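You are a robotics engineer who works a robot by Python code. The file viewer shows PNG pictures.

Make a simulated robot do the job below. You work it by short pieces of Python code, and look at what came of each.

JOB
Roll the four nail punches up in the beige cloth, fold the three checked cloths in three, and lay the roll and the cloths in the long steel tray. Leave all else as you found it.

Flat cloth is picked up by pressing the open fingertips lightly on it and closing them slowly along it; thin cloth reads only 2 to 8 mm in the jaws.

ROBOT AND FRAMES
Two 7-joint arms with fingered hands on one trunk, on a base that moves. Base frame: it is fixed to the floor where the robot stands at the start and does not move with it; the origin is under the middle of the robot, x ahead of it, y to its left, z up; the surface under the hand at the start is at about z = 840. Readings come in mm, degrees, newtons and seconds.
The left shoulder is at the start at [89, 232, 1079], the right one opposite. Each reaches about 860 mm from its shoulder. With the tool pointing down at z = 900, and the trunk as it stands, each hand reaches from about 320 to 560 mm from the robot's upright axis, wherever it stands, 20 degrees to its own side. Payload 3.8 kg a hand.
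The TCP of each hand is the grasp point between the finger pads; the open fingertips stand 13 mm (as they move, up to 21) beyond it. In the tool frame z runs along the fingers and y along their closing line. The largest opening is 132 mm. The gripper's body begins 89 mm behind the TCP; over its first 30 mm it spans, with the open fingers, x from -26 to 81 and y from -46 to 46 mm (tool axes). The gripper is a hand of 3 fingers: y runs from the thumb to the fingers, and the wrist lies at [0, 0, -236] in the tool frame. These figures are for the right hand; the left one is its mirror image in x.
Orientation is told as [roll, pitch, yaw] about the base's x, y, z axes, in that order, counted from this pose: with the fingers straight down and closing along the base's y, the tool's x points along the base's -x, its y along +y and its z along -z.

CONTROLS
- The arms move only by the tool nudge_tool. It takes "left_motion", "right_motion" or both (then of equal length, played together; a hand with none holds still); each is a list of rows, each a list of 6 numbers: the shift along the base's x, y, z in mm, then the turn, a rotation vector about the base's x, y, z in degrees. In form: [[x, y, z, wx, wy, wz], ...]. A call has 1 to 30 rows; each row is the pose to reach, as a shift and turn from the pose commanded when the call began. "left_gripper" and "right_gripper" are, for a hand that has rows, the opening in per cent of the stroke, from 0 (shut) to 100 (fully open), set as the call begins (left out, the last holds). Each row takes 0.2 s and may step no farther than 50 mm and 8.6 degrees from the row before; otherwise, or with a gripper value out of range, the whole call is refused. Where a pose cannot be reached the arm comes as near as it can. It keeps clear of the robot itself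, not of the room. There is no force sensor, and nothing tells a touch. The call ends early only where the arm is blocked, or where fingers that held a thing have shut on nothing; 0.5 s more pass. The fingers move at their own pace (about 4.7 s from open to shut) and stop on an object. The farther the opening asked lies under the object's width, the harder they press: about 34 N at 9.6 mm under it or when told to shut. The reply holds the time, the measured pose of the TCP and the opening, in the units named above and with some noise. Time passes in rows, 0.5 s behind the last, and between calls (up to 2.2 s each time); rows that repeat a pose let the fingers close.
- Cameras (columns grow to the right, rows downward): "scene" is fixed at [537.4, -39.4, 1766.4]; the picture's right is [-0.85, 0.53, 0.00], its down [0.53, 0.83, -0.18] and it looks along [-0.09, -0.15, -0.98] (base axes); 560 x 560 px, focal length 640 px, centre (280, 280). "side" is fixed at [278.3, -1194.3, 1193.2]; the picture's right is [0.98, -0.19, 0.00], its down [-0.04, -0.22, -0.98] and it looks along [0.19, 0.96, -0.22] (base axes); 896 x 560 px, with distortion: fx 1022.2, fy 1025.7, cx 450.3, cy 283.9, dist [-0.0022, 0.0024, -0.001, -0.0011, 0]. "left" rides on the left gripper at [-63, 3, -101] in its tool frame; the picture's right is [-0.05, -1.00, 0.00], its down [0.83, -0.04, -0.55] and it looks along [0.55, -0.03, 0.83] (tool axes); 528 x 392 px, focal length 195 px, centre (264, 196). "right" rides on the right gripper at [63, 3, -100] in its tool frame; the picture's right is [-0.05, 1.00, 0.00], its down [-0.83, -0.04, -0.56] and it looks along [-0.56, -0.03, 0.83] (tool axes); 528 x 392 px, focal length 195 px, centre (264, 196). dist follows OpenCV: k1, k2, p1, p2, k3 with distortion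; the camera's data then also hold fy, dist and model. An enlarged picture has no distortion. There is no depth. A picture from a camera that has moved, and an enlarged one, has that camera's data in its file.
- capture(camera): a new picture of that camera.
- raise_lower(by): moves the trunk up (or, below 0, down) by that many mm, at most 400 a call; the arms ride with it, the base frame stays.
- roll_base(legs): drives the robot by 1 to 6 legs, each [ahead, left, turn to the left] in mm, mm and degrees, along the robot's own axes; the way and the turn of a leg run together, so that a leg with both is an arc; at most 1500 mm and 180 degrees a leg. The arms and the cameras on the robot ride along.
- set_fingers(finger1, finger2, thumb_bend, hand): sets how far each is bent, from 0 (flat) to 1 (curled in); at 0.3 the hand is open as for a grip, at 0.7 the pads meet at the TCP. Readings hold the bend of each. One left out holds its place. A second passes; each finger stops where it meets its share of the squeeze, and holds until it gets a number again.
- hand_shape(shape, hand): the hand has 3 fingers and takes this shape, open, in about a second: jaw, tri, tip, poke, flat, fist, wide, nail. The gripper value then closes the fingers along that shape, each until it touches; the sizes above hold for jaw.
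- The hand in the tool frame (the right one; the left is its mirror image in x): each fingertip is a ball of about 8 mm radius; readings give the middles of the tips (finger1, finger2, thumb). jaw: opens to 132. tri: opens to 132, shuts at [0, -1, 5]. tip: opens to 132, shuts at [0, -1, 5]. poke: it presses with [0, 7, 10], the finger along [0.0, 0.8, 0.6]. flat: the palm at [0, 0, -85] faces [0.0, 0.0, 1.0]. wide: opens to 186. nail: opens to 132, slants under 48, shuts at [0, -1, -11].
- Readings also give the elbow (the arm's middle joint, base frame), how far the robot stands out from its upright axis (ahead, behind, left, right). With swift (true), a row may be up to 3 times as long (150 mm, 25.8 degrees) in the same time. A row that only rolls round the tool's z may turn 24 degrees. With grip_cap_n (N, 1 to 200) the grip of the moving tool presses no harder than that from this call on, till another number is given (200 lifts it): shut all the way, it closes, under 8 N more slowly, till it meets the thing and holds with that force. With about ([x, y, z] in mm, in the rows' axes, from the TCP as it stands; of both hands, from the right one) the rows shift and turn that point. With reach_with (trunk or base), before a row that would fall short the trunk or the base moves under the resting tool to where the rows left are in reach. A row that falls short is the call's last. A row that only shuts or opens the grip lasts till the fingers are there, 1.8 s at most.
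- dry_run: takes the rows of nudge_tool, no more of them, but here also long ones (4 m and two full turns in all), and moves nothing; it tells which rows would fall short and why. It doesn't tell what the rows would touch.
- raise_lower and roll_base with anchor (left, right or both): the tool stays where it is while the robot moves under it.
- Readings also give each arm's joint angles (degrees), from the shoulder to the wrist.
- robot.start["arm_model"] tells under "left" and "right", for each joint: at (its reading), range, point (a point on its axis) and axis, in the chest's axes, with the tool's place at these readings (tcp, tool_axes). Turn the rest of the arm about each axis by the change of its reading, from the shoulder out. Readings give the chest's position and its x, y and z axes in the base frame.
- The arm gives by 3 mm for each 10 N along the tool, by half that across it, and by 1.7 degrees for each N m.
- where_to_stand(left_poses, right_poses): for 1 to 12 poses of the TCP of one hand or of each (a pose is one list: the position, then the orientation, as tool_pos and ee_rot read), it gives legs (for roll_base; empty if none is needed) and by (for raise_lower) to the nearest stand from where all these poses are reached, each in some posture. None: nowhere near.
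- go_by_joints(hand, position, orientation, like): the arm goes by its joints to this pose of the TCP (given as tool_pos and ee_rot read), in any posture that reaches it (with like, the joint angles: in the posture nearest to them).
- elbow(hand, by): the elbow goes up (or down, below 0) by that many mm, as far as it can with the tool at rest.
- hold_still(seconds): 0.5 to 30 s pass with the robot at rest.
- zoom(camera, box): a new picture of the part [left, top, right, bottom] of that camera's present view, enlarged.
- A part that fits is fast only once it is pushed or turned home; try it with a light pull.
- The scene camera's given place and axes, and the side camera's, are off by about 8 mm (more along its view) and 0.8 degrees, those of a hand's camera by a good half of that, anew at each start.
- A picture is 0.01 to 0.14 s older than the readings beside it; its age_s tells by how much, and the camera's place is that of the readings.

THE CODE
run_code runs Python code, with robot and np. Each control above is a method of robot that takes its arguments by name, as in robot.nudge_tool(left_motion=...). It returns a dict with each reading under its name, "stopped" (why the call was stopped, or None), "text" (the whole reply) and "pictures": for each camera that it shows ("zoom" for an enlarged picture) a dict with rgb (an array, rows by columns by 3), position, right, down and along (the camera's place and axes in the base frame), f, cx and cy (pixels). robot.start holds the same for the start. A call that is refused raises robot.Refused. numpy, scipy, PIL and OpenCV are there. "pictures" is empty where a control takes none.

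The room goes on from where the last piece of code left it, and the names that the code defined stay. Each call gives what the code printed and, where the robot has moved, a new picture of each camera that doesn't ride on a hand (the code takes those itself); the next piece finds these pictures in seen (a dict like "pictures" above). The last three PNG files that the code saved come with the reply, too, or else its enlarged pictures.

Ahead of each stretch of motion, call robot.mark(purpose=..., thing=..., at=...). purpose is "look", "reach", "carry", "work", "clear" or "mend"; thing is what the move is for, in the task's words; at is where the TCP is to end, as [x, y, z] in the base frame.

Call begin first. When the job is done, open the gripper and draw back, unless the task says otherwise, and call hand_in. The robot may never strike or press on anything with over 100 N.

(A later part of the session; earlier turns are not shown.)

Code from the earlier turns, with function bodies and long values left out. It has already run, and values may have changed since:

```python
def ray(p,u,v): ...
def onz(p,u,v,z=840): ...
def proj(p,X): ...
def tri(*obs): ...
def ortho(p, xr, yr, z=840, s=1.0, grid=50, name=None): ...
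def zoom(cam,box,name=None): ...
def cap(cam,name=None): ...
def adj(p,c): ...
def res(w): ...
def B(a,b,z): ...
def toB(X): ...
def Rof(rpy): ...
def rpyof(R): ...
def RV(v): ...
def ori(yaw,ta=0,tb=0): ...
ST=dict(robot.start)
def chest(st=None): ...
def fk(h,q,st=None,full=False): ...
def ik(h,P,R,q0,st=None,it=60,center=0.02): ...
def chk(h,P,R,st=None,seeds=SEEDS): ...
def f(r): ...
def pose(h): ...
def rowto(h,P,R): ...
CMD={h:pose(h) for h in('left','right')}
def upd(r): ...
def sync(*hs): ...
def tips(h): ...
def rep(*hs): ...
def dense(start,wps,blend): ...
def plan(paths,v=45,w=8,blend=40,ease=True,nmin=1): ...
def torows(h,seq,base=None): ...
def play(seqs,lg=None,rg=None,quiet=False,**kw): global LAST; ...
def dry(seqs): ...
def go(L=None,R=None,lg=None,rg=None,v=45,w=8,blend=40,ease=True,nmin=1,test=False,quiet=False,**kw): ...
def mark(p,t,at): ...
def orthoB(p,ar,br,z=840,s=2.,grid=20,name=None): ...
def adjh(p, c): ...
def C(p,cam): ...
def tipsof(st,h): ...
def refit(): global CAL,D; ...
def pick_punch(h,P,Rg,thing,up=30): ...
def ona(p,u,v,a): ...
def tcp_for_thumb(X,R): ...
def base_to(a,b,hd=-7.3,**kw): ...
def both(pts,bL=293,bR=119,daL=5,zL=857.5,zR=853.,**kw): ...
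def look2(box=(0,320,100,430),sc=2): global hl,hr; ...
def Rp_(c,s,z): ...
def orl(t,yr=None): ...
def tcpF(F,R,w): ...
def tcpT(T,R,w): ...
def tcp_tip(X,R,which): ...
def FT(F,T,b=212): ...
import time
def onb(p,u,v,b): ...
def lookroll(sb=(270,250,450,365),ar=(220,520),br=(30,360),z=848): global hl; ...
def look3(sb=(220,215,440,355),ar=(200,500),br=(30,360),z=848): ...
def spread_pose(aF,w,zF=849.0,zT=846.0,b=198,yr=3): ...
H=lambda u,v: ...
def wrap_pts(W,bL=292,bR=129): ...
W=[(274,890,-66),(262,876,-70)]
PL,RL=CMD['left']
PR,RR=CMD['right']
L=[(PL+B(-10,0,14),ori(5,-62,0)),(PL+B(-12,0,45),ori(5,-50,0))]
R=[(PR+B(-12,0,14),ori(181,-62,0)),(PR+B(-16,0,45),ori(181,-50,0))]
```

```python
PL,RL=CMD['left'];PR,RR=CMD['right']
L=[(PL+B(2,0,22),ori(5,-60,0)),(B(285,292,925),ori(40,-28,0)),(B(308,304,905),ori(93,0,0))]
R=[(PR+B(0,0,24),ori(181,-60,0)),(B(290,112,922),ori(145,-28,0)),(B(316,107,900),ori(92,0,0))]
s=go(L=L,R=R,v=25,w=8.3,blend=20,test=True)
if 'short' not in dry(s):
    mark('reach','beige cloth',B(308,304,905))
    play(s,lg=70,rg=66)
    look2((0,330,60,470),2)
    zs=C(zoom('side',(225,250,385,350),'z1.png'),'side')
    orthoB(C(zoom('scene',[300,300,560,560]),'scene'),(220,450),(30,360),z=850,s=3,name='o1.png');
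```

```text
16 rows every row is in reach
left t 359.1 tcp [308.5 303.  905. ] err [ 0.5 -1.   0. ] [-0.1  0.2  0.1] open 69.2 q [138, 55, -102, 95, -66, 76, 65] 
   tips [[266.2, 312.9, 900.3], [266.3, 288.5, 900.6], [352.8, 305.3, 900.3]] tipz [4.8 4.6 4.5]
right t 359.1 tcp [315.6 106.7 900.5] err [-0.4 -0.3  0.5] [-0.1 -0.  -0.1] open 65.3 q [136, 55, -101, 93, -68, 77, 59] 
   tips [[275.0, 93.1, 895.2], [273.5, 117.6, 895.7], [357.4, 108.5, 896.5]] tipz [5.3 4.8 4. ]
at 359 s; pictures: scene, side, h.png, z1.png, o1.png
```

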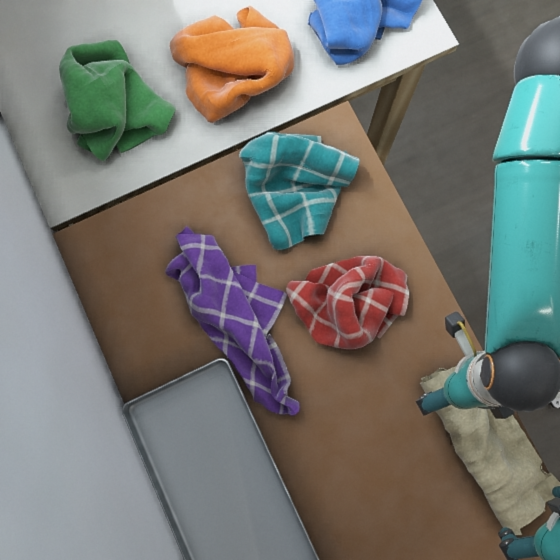

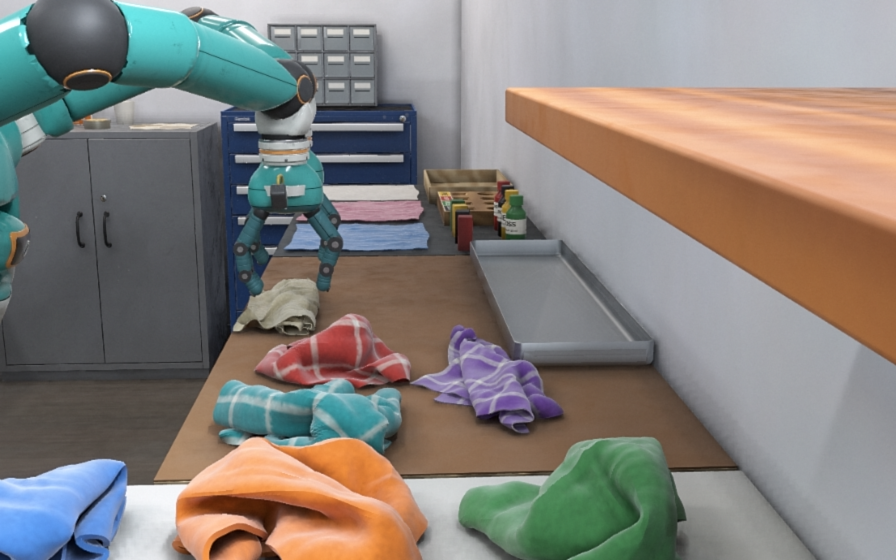

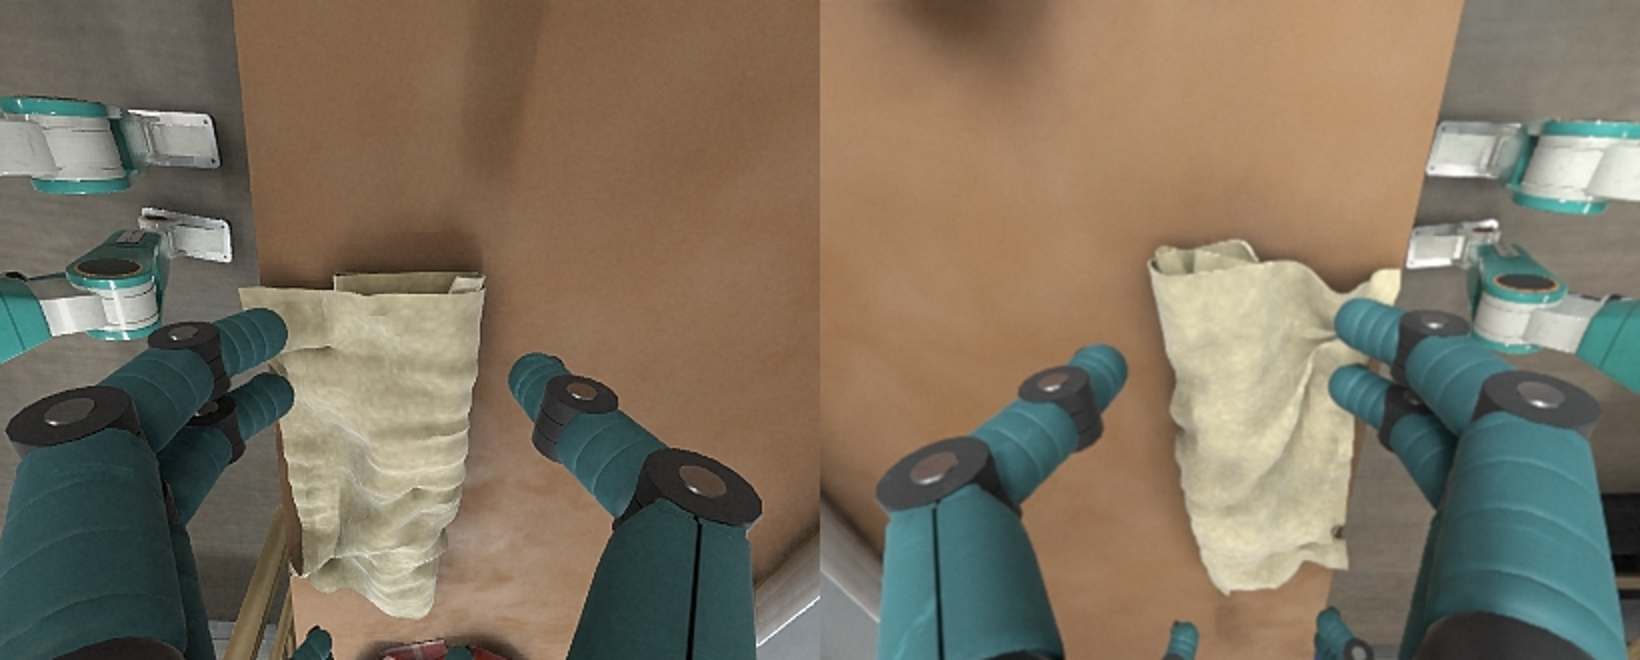

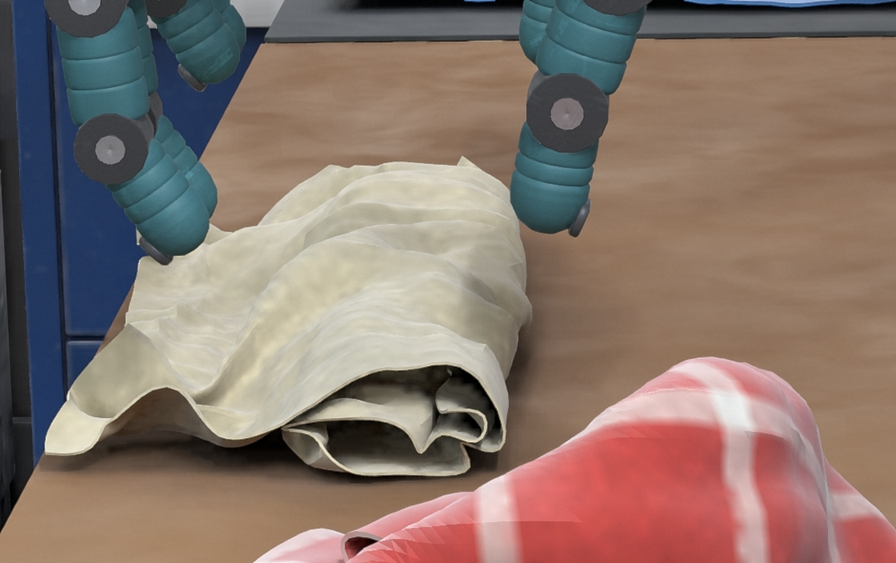

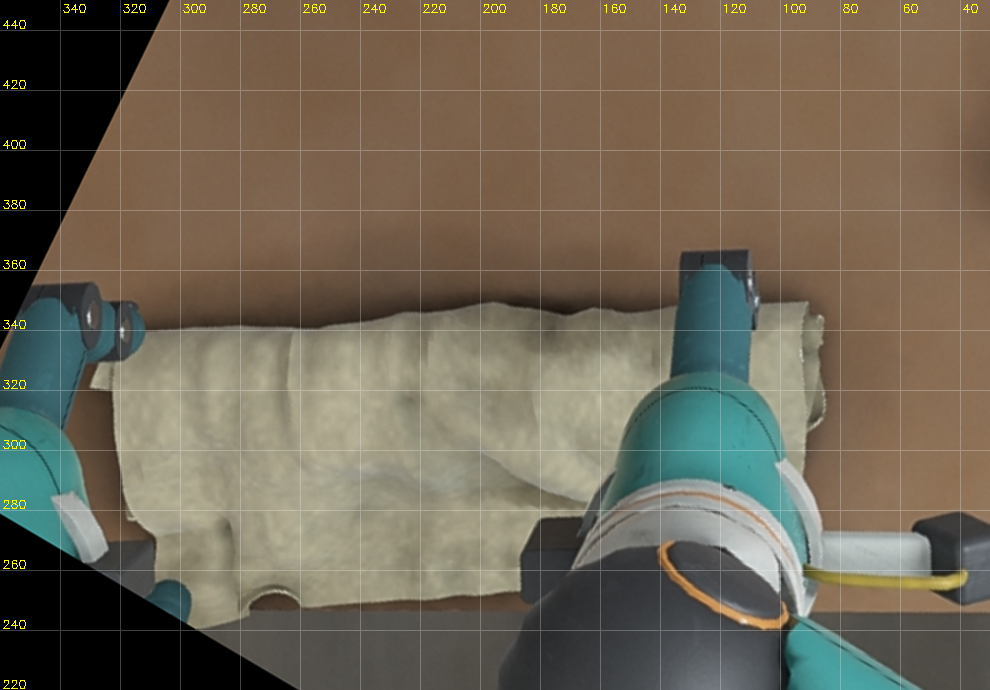

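```python
RL=ori(93,0,0);RR=ori(92,0,0)
GL=B(310,301,860);GR=B(319,111,854)
go(L=[(GL,RL)],R=[(GR,RR)],v=14)
play({'left':[(GL,RL)]*6,'right':[(GR,RR)]*6},lg=0,rg=0,grip_cap_n=20)
look2((0,330,60,470),2)
zs=C(zoom('side',(225,250,385,350),'z1.png'),'side')
orthoB(C(zoom('scene',[300,300,560,560]),'scene'),(220,450),(30,360),z=850,s=3,name='o1.png');
```

```text
left t 360.7 tcp [309.9 301.2 860.2] err [-0.1  0.2  0.2] [-0.   0.1 -0. ] open 69.2 q [134, 54, -104, 95, -70, 72, 66] 
   tips [[267.6, 311.2, 855.5], [267.7, 286.9, 855.7], [354.3, 303.5, 855.6]] tipz [4.8 4.6 4.5]
right t 360.7 tcp [318.8 110.9 853.8] err [-0.2 -0.1 -0.2] [-0.2 -0.2  0.1] open 65.3 q [132, 52, -104, 93, -71, 72, 60] 
   tips [[278.3, 97.2, 848.4], [276.7, 121.7, 848.8], [360.6, 112.9, 849.9]] tipz [5.3 4.8 4. ]
left t 365.0 tcp [310.2 301.1 860.8] err [0.2 0.1 0.8] [-0.1  0.1 -0.1] open 0.0 q [134, 54, -104, 95, -70, 72, 66] 
   tips [[304.4, 313.2, 855.2], [303.4, 288.5, 854.6], [320.8, 301.4, 854.6]] tipz [5.6 6.2 6.2]
right t 365.0 tcp [318.8 111.1 854.3] err [-0.2  0.1  0.3] [-0.2 -0.2  0.1] open 0.0 q [132, 52, -104, 93, -71, 72, 60] 
   tips [[313.4, 99.1, 848.8], [312.3, 123.1, 847.9], [327.1, 111.5, 849.6]] tipz [5.5 6.3 4.7]
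at 365 s; pictures: scene, side, h.png, z1.png, o1.png
```

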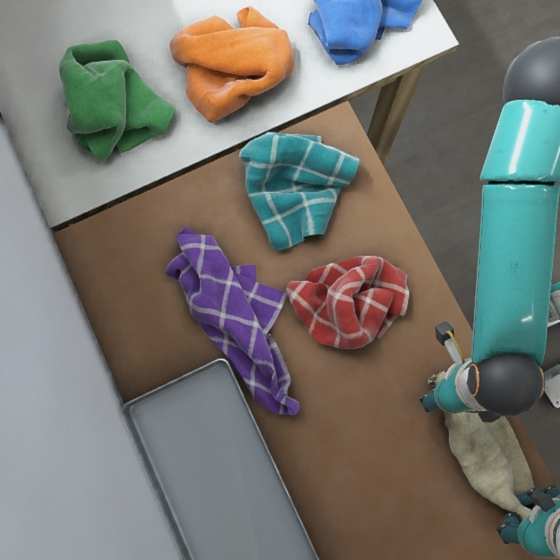

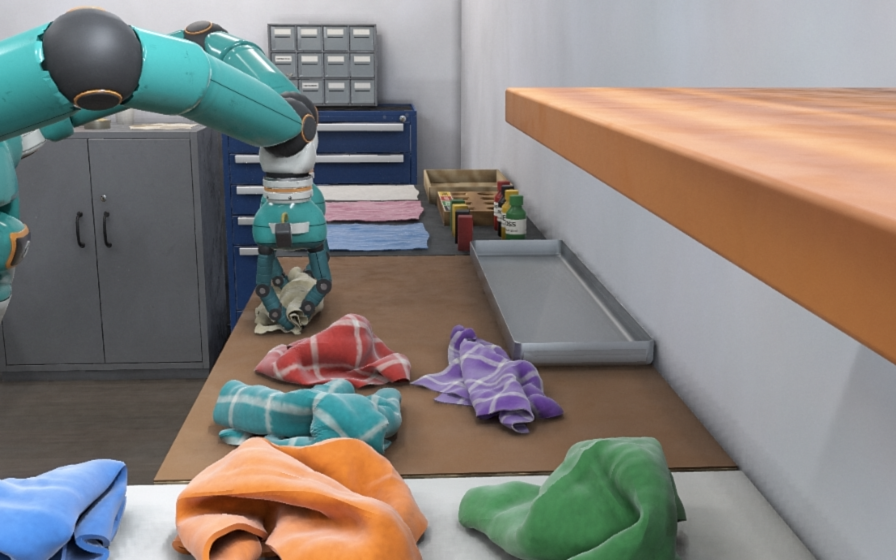

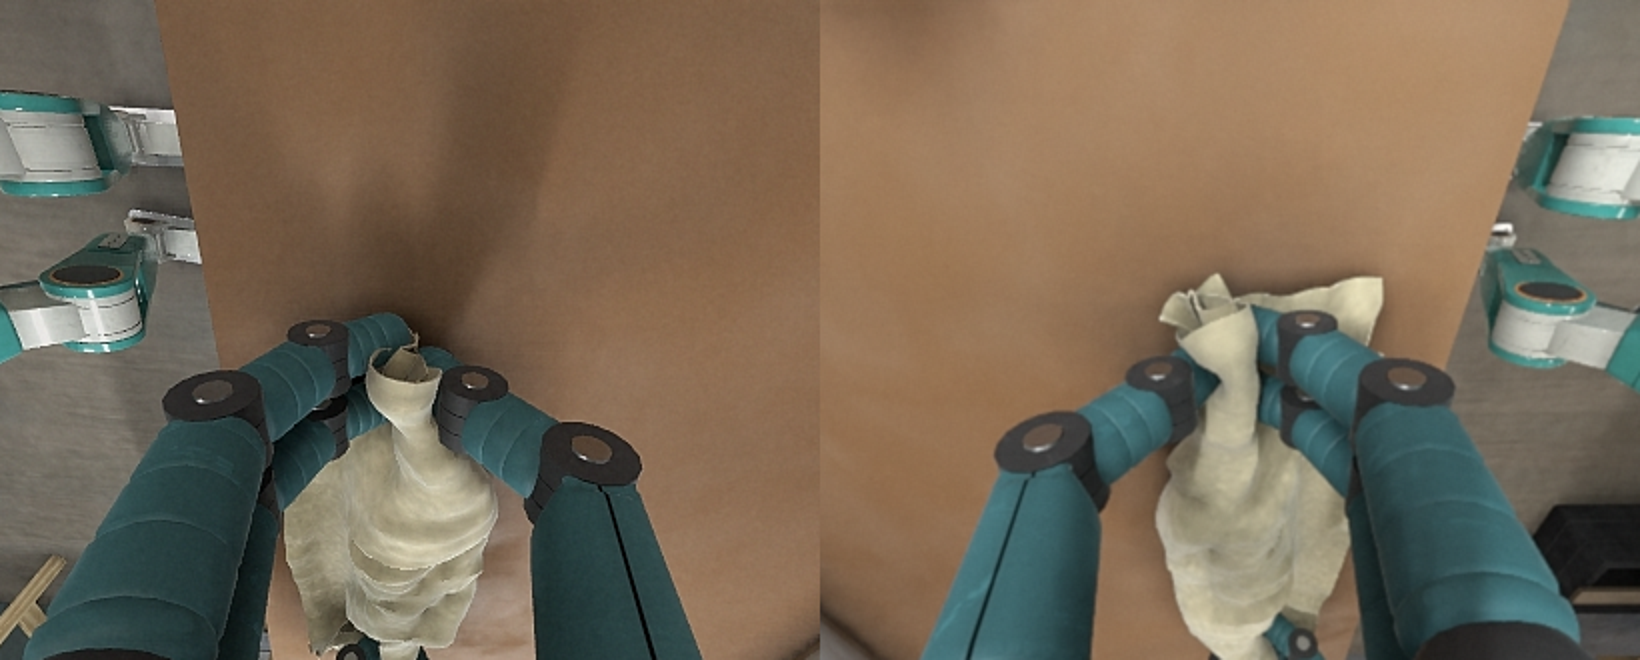

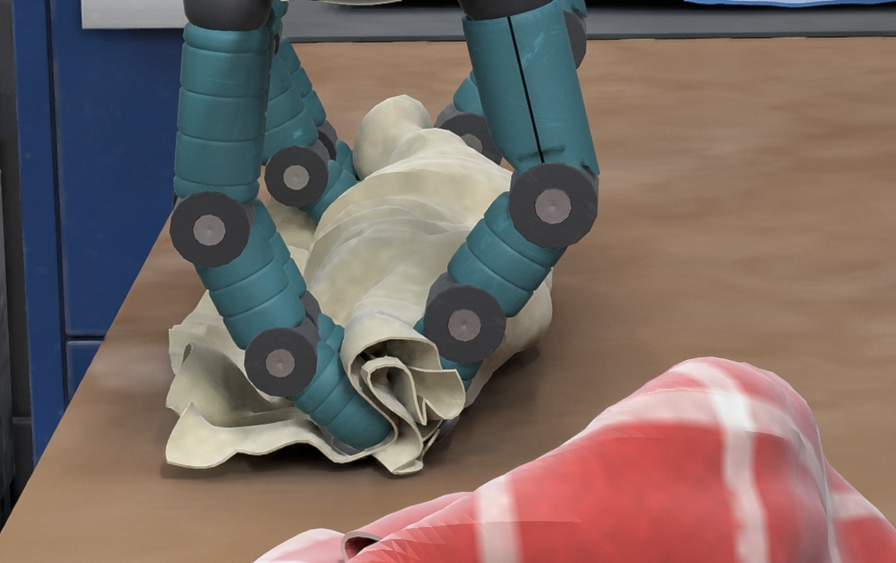

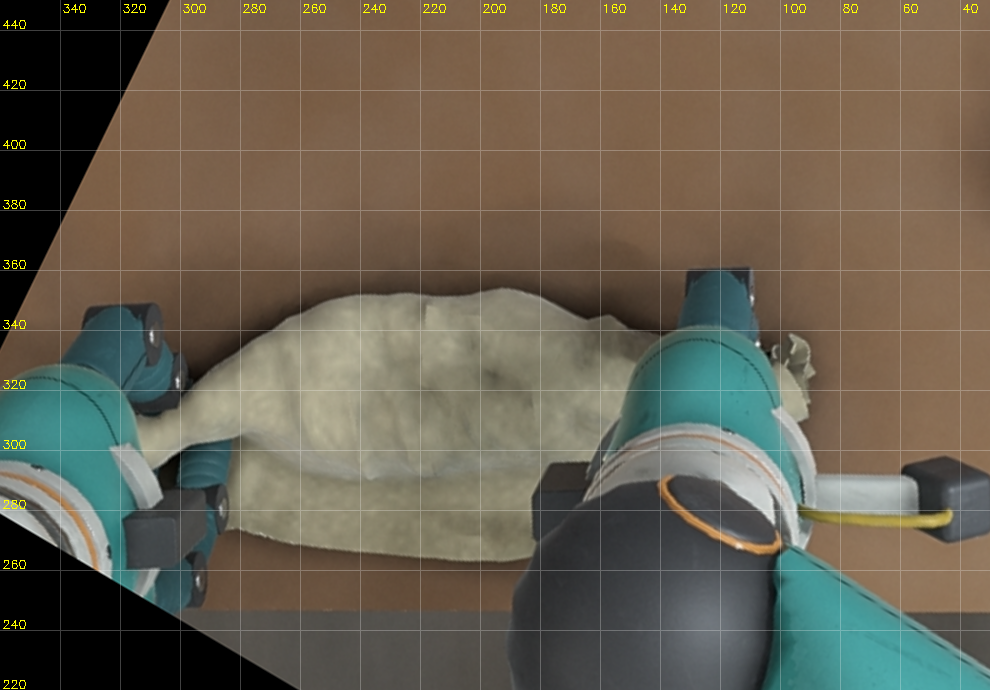

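```python
mark('work','beige cloth',B(345,298,905))
go(L=[(B(316,299,880),RL),(B(340,298,910),RL)],R=[(B(325,113,874),RR),(B(349,114,904),RR)],v=9,blend=15)
look2((0,330,60,470),2)
zs=C(zoom('side',(245,230,405,345),'z1.png'),'side')
orthoB(C(zoom('scene',[300,300,560,560]),'scene'),(240,450),(30,360),z=890,s=3,name='o1.png');
```

```text
left t 367.2 tcp [340.5 297.6 909.8] err [ 0.5 -0.4 -0.2] [-0.   0.2 -0. ] open 0.0 q [136, 51, -102, 85, -65, 78, 60] 
   tips [[334.8, 309.7, 904.2], [334.7, 284.5, 904.4], [351.2, 297.9, 903.6]] tipz [5.6 5.4 6.2]
right t 367.2 tcp [349.4 113.8 903.9] err [ 0.4 -0.2 -0.1] [-0.2 -0.1  0. ] open 0.0 q [135, 50, -101, 83, -67, 79, 54] 
   tips [[344.0, 101.8, 898.4], [343.0, 125.8, 897.5], [357.7, 114.2, 899.2]] tipz [5.5 6.3 4.7]
at 367 s; pictures: scene, side, h.png, z1.png, o1.png
```

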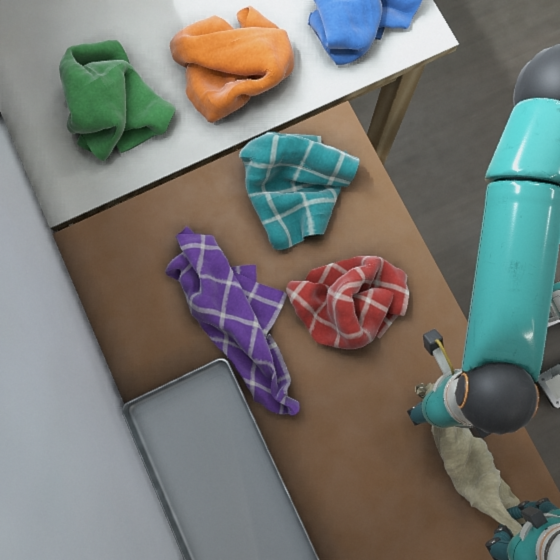

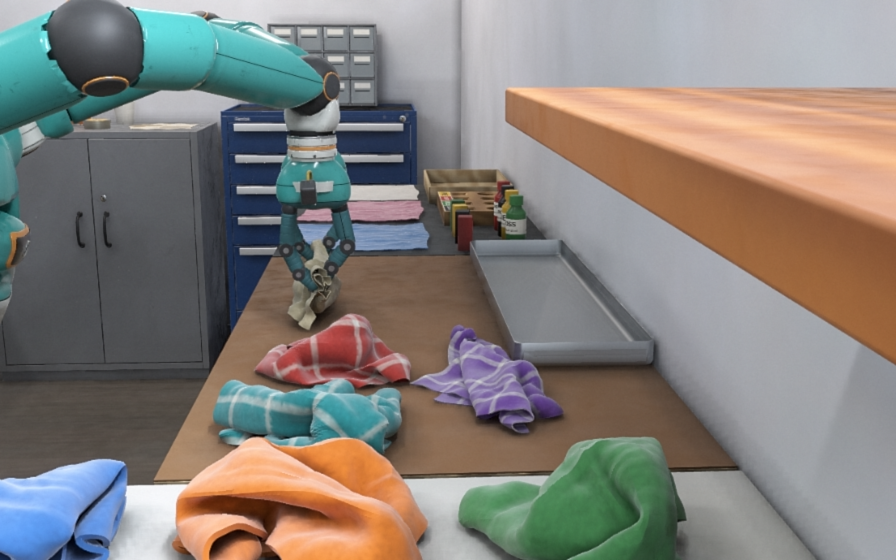

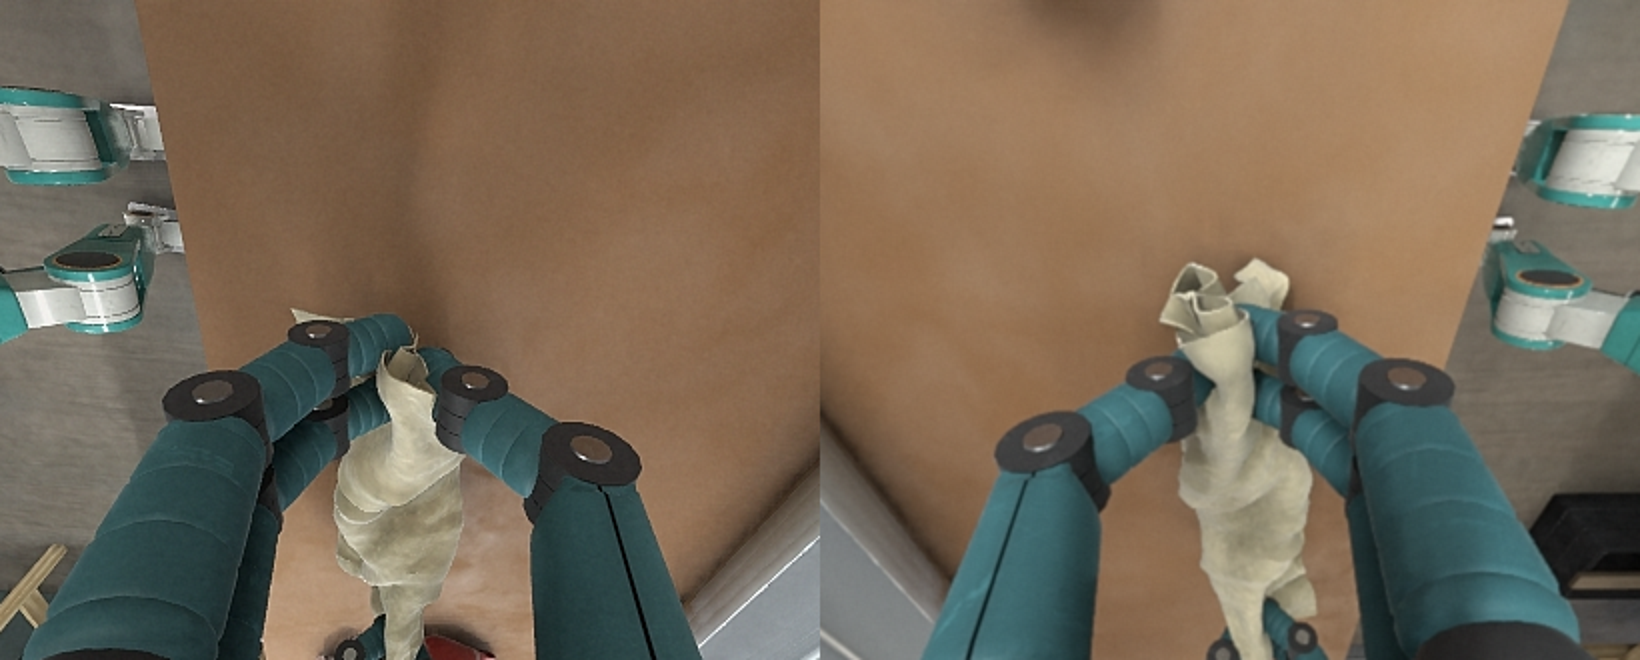

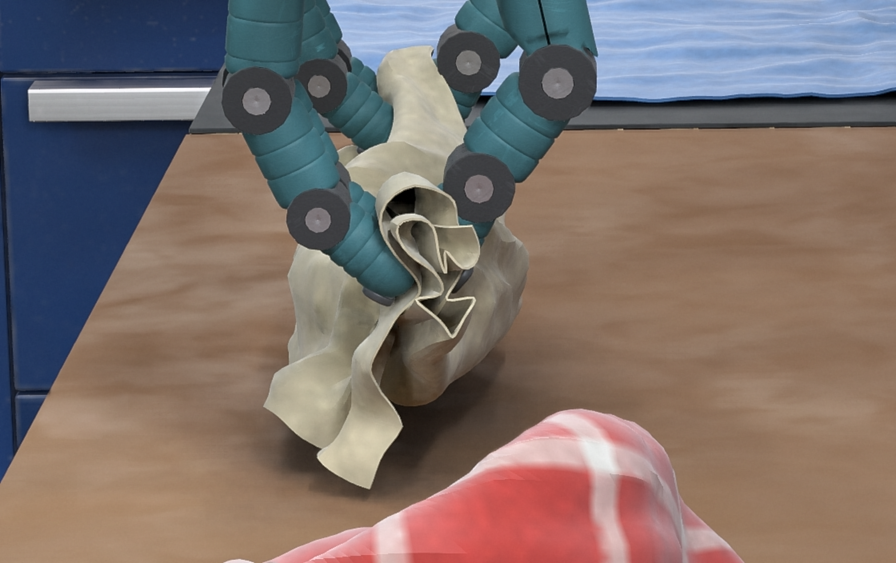

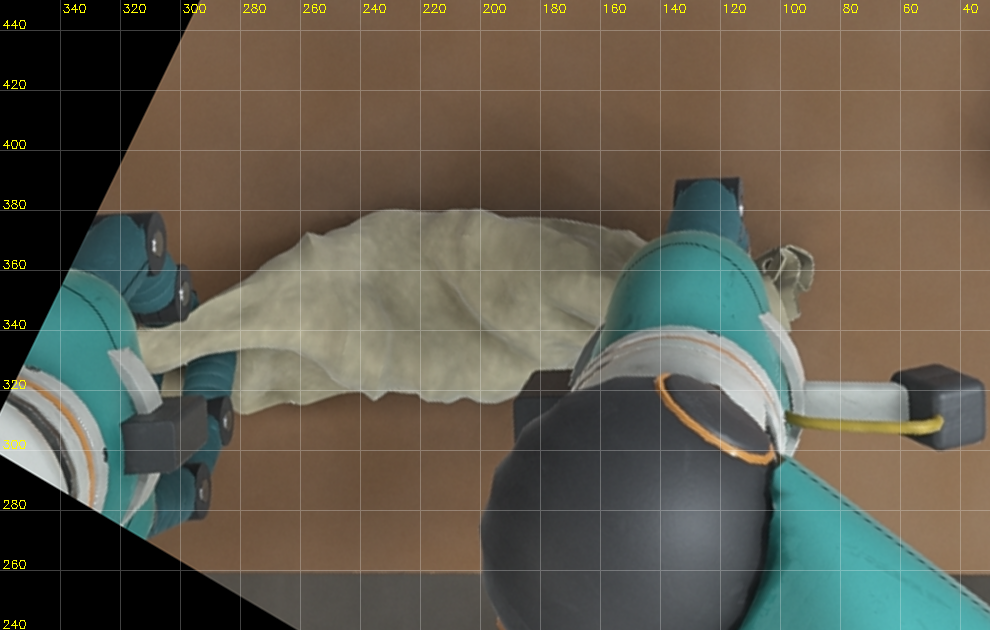

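```python
for (u,v,b) in [(410,405,200),(410,405,160),(370,487,95),(267,405,140),(290,355,220),(527,268,220),(290,275,220)]:
    print((u,v,b),onb(zs,u,v,b).round(1))
print(ST['trunk travel left (down, up)'],ST['stands out'])
```

```text
(410, 405, 200) [345.6 200.  841.6]
(410, 405, 160) [348.1 160.  852. ]
(370, 487, 95) [341.7  95.  847.5]
(267, 405, 140) [312.1 140.  857.7]
(290, 355, 220) [311.4 220.  851.2]
(527, 268, 220) [377.6 220.  875.4]
(290, 275, 220) [312.1 220.  874.1]
[-366.0, 116.0] [620.0, 280.0, 400.0, 400.0]
at 367 s; pictures: none, as the robot has not moved
```

```python
def roll_pts(W,bL=299,bR=113):
    return [(B(a-4,bL,z+3),ori(93,t,0)) for a,z,t in W],[(B(a+4,bR,z-3),ori(92,t,0)) for a,z,t in W]
W1=[(380,920,-8),(415,918,-22),(405,904,-38)]
W2=[(375,892,-55),(345,886,-66),(325,885,-70)]
L,R=roll_pts(W1+W2)
s=go(L=L,R=R,v=12,w=5,blend=15,test=True)
L,R=roll_pts(W1)
mark('work','beige cloth',L[-1][0])
go(L=L,R=R,v=14,w=5,blend=15)
look2((0,330,60,470),2)
zs=C(zoom('side',(275,230,435,345),'z1.png'),'side')
orthoB(C(zoom('scene',[300,300,560,560]),'scene'),(260,480),(30,360),z=880,s=3,name='o1.png');
```

```text
19 rows every row is in reach
left t 370.0 tcp [401.5 298.8 906.8] err [ 0.5 -0.2 -0.2] [ 0.1  0.2 -0.3] open 0.0 q [141, 55, -112, 108, -112, 58, 96] 
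   tips [[399.9, 310.5, 899.5], [400.1, 285.7, 898.9], [413.7, 299.1, 908.5]] tipz [4.8 5.4 6.2]
right t 370.0 tcp [409.1 113.2 900.5] err [ 0.1  0.2 -0.5] [-0.1  0.1 -0.1] open 0.0 q [139, 55, -111, 106, -113, 58, 90] 
   tips [[408.9, 101.1, 892.9], [408.0, 125.2, 891.6], [418.6, 113.6, 901.9]] tipz [5.9 6.3 4.7]
at 370 s; pictures: scene, side, h.png, z1.png, o1.png
```

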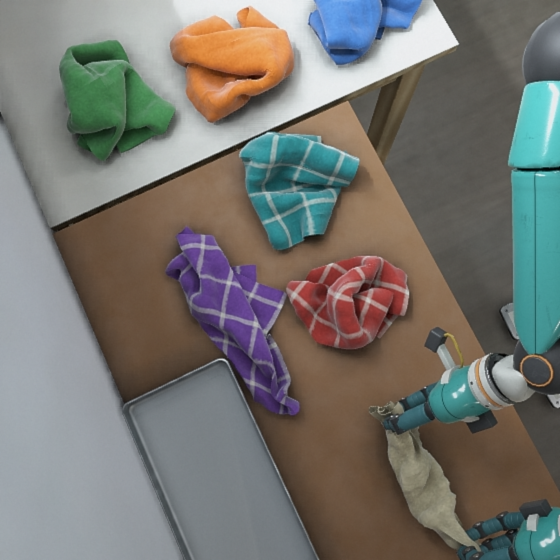

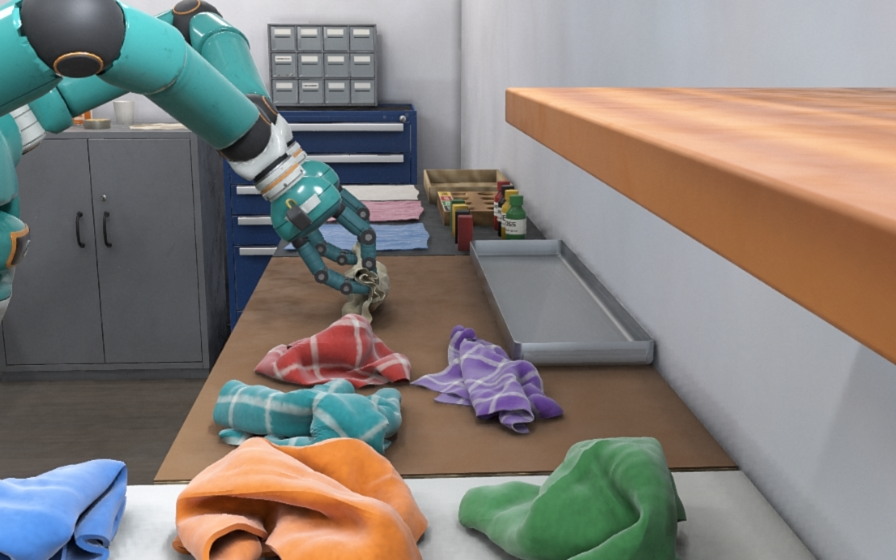

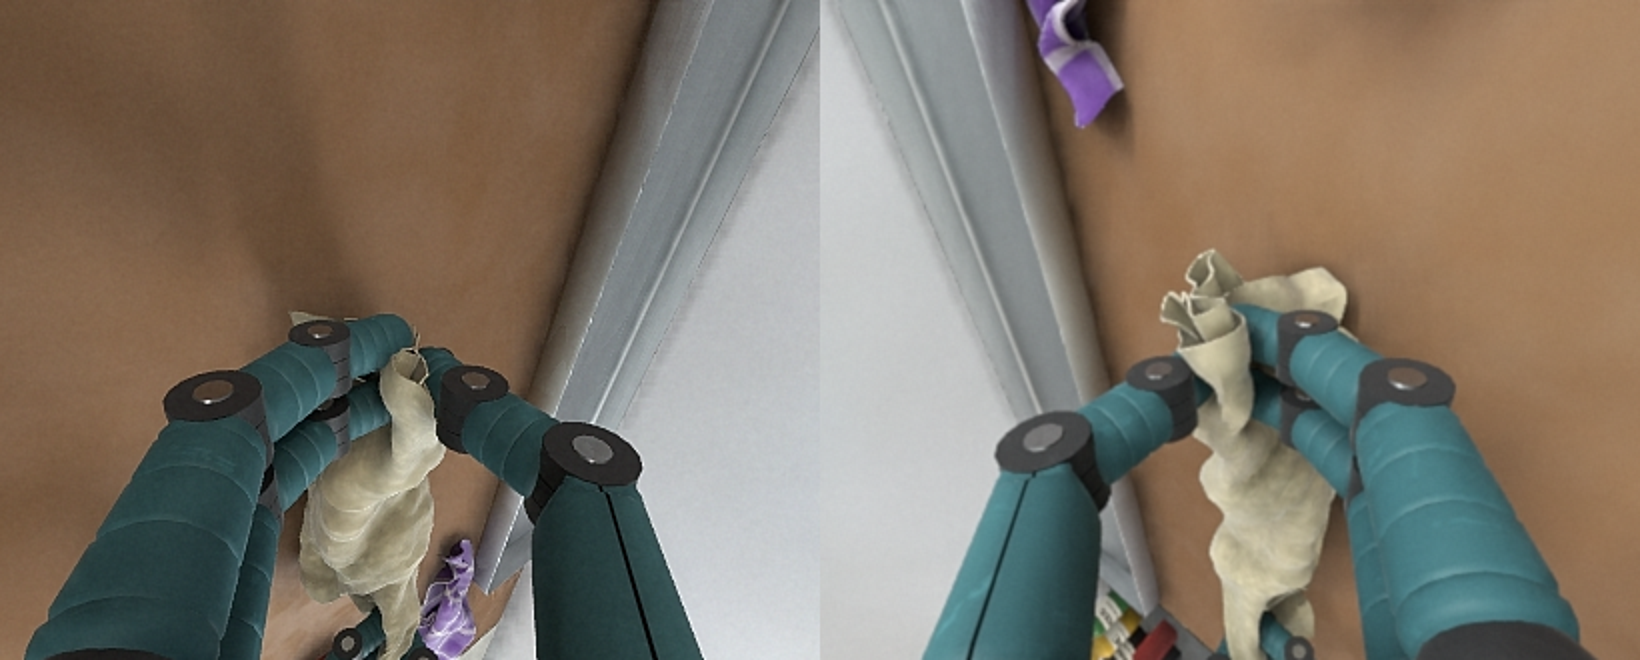

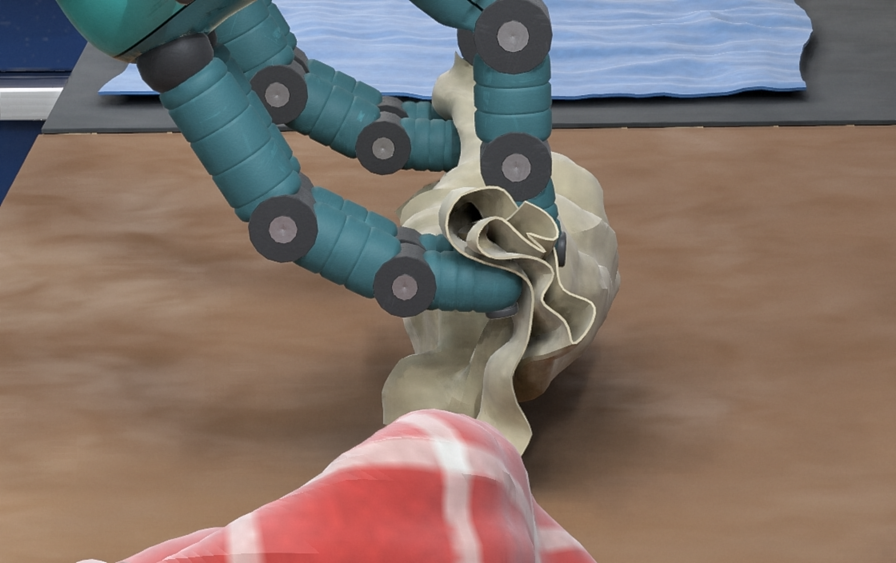

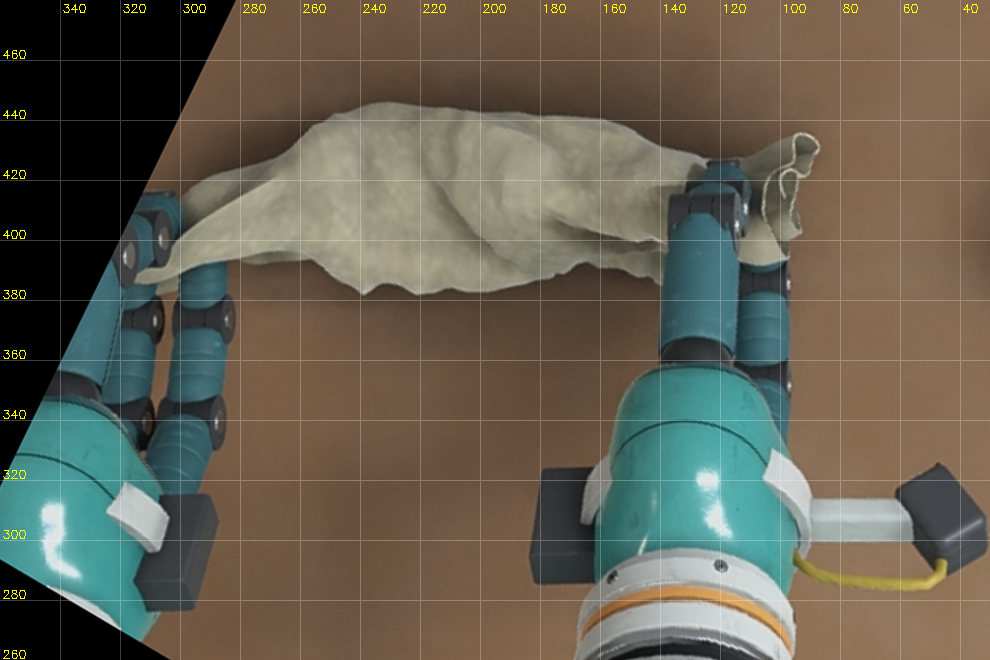

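```python
L,R=roll_pts([(378,893,-52),(350,885,-62),(328,883,-66)])
mark('work','beige cloth',L[-1][0])
go(L=L,R=R,v=8,w=4,blend=15)
look2((0,330,60,470),2)
zs=C(zoom('side',(240,240,400,345),'z1.png'),'side')
orthoB(C(zoom('scene',[300,300,560,560]),'scene'),(240,450),(30,360),z=865,s=3,name='o1.png');
```

```text
left t 373.2 tcp [324.2 298.5 885.6] err [ 0.2 -0.5 -0.4] [-0.1  0.4 -0.3] open 0.0 q [133, 49, -119, 135, -158, 91, 136] 
   tips [[326.2, 310.1, 878.3], [326.6, 285.4, 878.1], [334.3, 298.8, 892.8]] tipz [4.8 5.4 6.2]
right t 373.2 tcp [332.  113.7 879.1] err [ 0.   0.7 -0.9] [-0.1  0.1 -0.1] open 0.0 q [130, 49, -118, 133, -160, 90, 130] 
   tips [[335.4, 101.6, 872.3], [334.4, 125.7, 871.0], [339.7, 114.1, 884.8]] tipz [5.9 5.4 4.7]
at 373 s; pictures: scene, side, h.png, z1.png, o1.png
```

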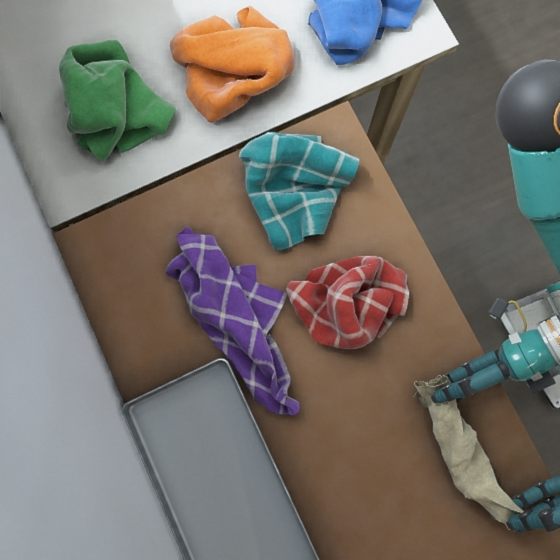

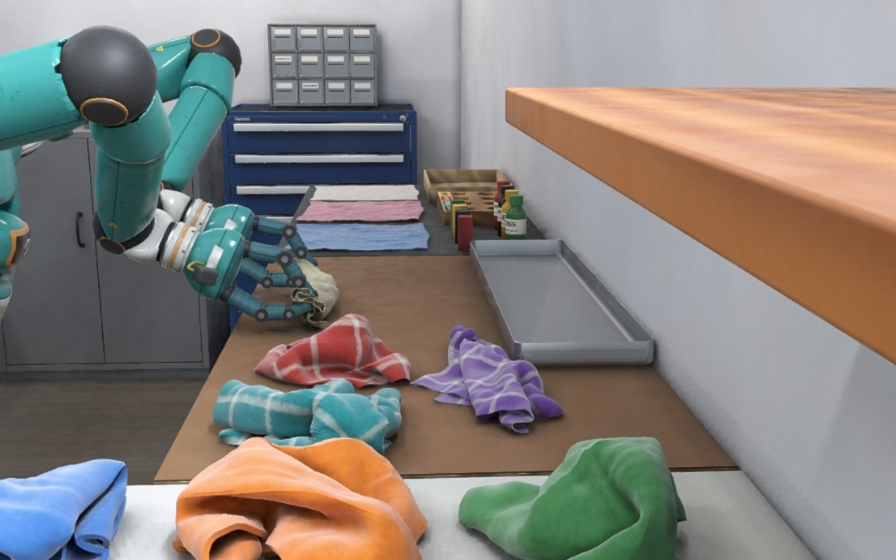

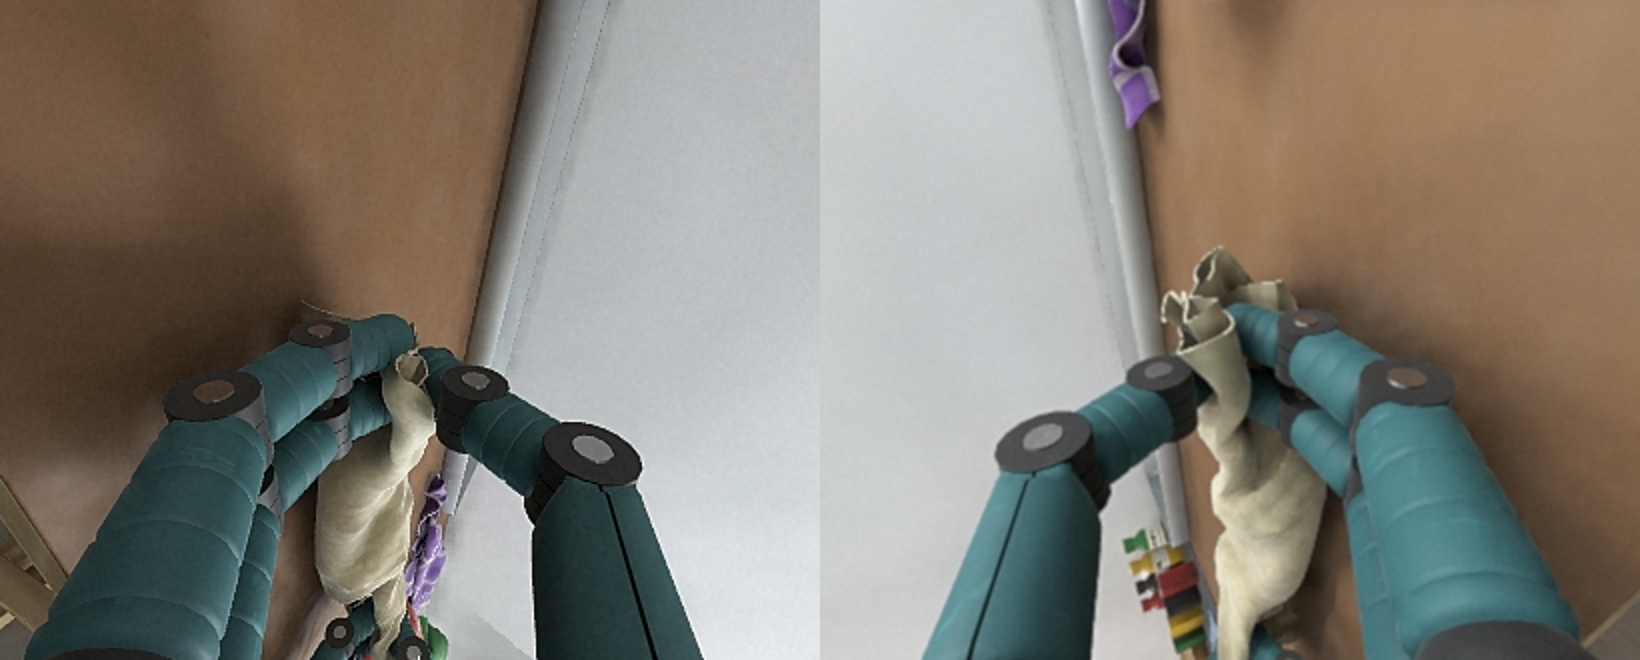

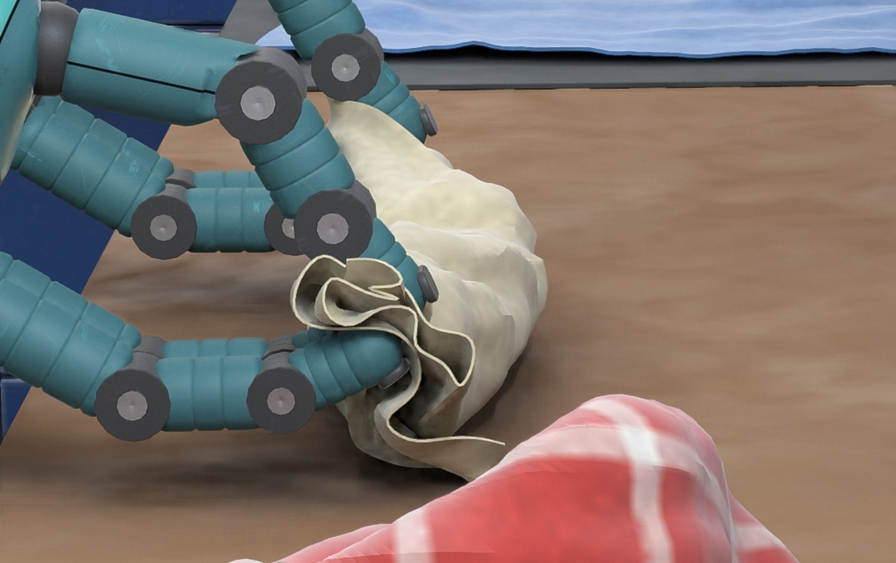

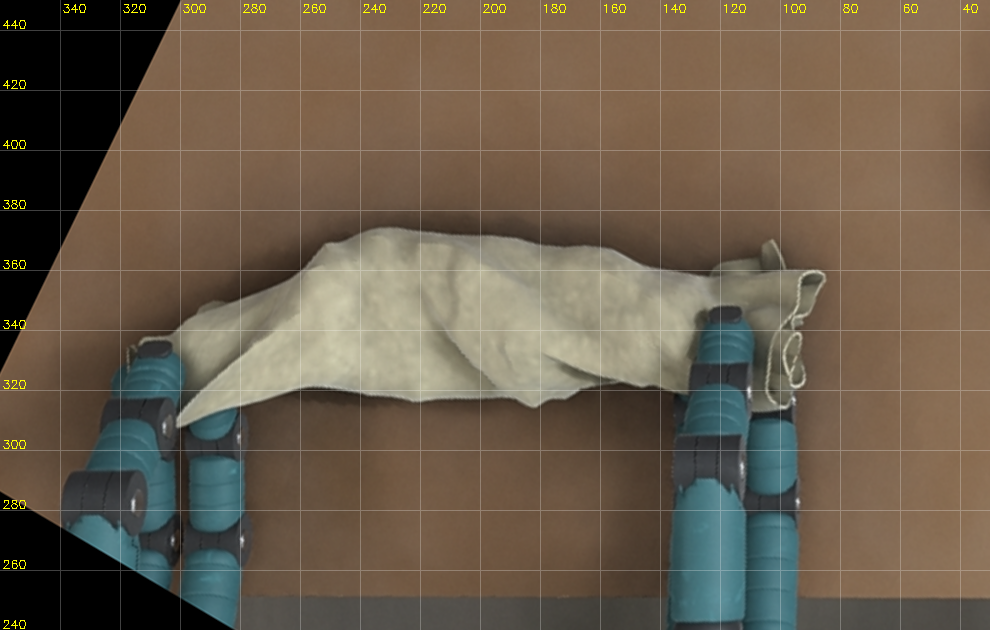

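```python
L,R=roll_pts([(318,872,-52),(311,862,-36)])
mark('work','beige cloth',L[-1][0])
go(L=L,R=R,v=7,w=4,blend=10)
mark('clear','beige cloth',B(290,299,925))
L,R=roll_pts([(311,863,-35),(311,865,-34),(311,867,-33),(311,869,-32),(311,871,-31),(311,872,-30),(311,873,-29)])
play({'left':L,'right':R},lg=42,rg=42)
L,R=roll_pts([(300,895,-26),(296,935,-15)])
go(L=L,R=R,v=16,w=4,blend=10)
look2((0,330,60,470),2)
zs=C(zoom('side',(250,255,380,345),'z1.png'),'side')
orthoB(C(zoom('scene',[300,300,560,560]),'scene'),(240,450),(30,360),z=858,s=3,name='o1.png');
```

```text
left t 375.5 tcp [307.8 298.8 865.4] err [ 0.8 -0.2  0.4] [ 0.1 -0.   0.2] open 0.0 q [139, 56, -112, 127, -121, 66, 114] 
   tips [[305.9, 310.4, 858.1], [306.3, 285.7, 857.6], [320.1, 299.2, 866.7]] tipz [4.8 5.4 6.2]
right t 375.5 tcp [314.8 114.1 859.2] err [-0.2  1.1  0.2] [0.2 0.1 0.1] open 0.0 q [137, 56, -111, 125, -122, 65, 107] 
   tips [[314.3, 102.1, 851.5], [312.7, 126.1, 851.1], [324.2, 114.5, 860.3]] tipz [5.9 5.4 4.7]
left t 377.3 tcp [307.3 299.1 876. ] err [0.3 0.1 0. ] [-0.2 -0.1  0.2] open 43.2 q [141, 58, -110, 122, -108, 63, 103] 
   tips [[282.8, 308.3, 856.8], [285.7, 285.3, 857.8], [333.9, 300.7, 887.1]] tipz [4.8 5.4 3.3]
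right t 377.3 tcp [315.2 113.4 870.5] err [0.2 0.4 0.5] [-0.2 -0.   0.1] open 42.4 q [140, 57, -110, 120, -108, 62, 96] 
   tips [[291.6, 100.1, 851.0], [291.4, 124.7, 852.0], [343.6, 114.3, 881.8]] tipz [5.6 4.6 3.9]
left t 379.2 tcp [292.4 299.3 938.5] err [0.4 0.3 0.5] [0.1 0.1 0. ] open 43.2 q [146, 60, -105, 112, -79, 70, 81] 
   tips [[264.1, 308.7, 926.0], [266.9, 285.6, 926.1], [321.0, 300.8, 942.7]] tipz [4.8 5.4 3.3]
right t 379.2 tcp [300.3 113.  932.2] err [ 0.3 -0.   0.2] [-0.1 -0.1  0.1] open 42.4 q [145, 60, -105, 110, -80, 69, 75] 
   tips [[272.6, 99.8, 918.9], [272.7, 124.4, 920.0], [330.5, 113.9, 936.3]] tipz [5.6 4.6 3.9]
at 379 s; pictures: scene, side, h.png, z1.png, o1.png
```

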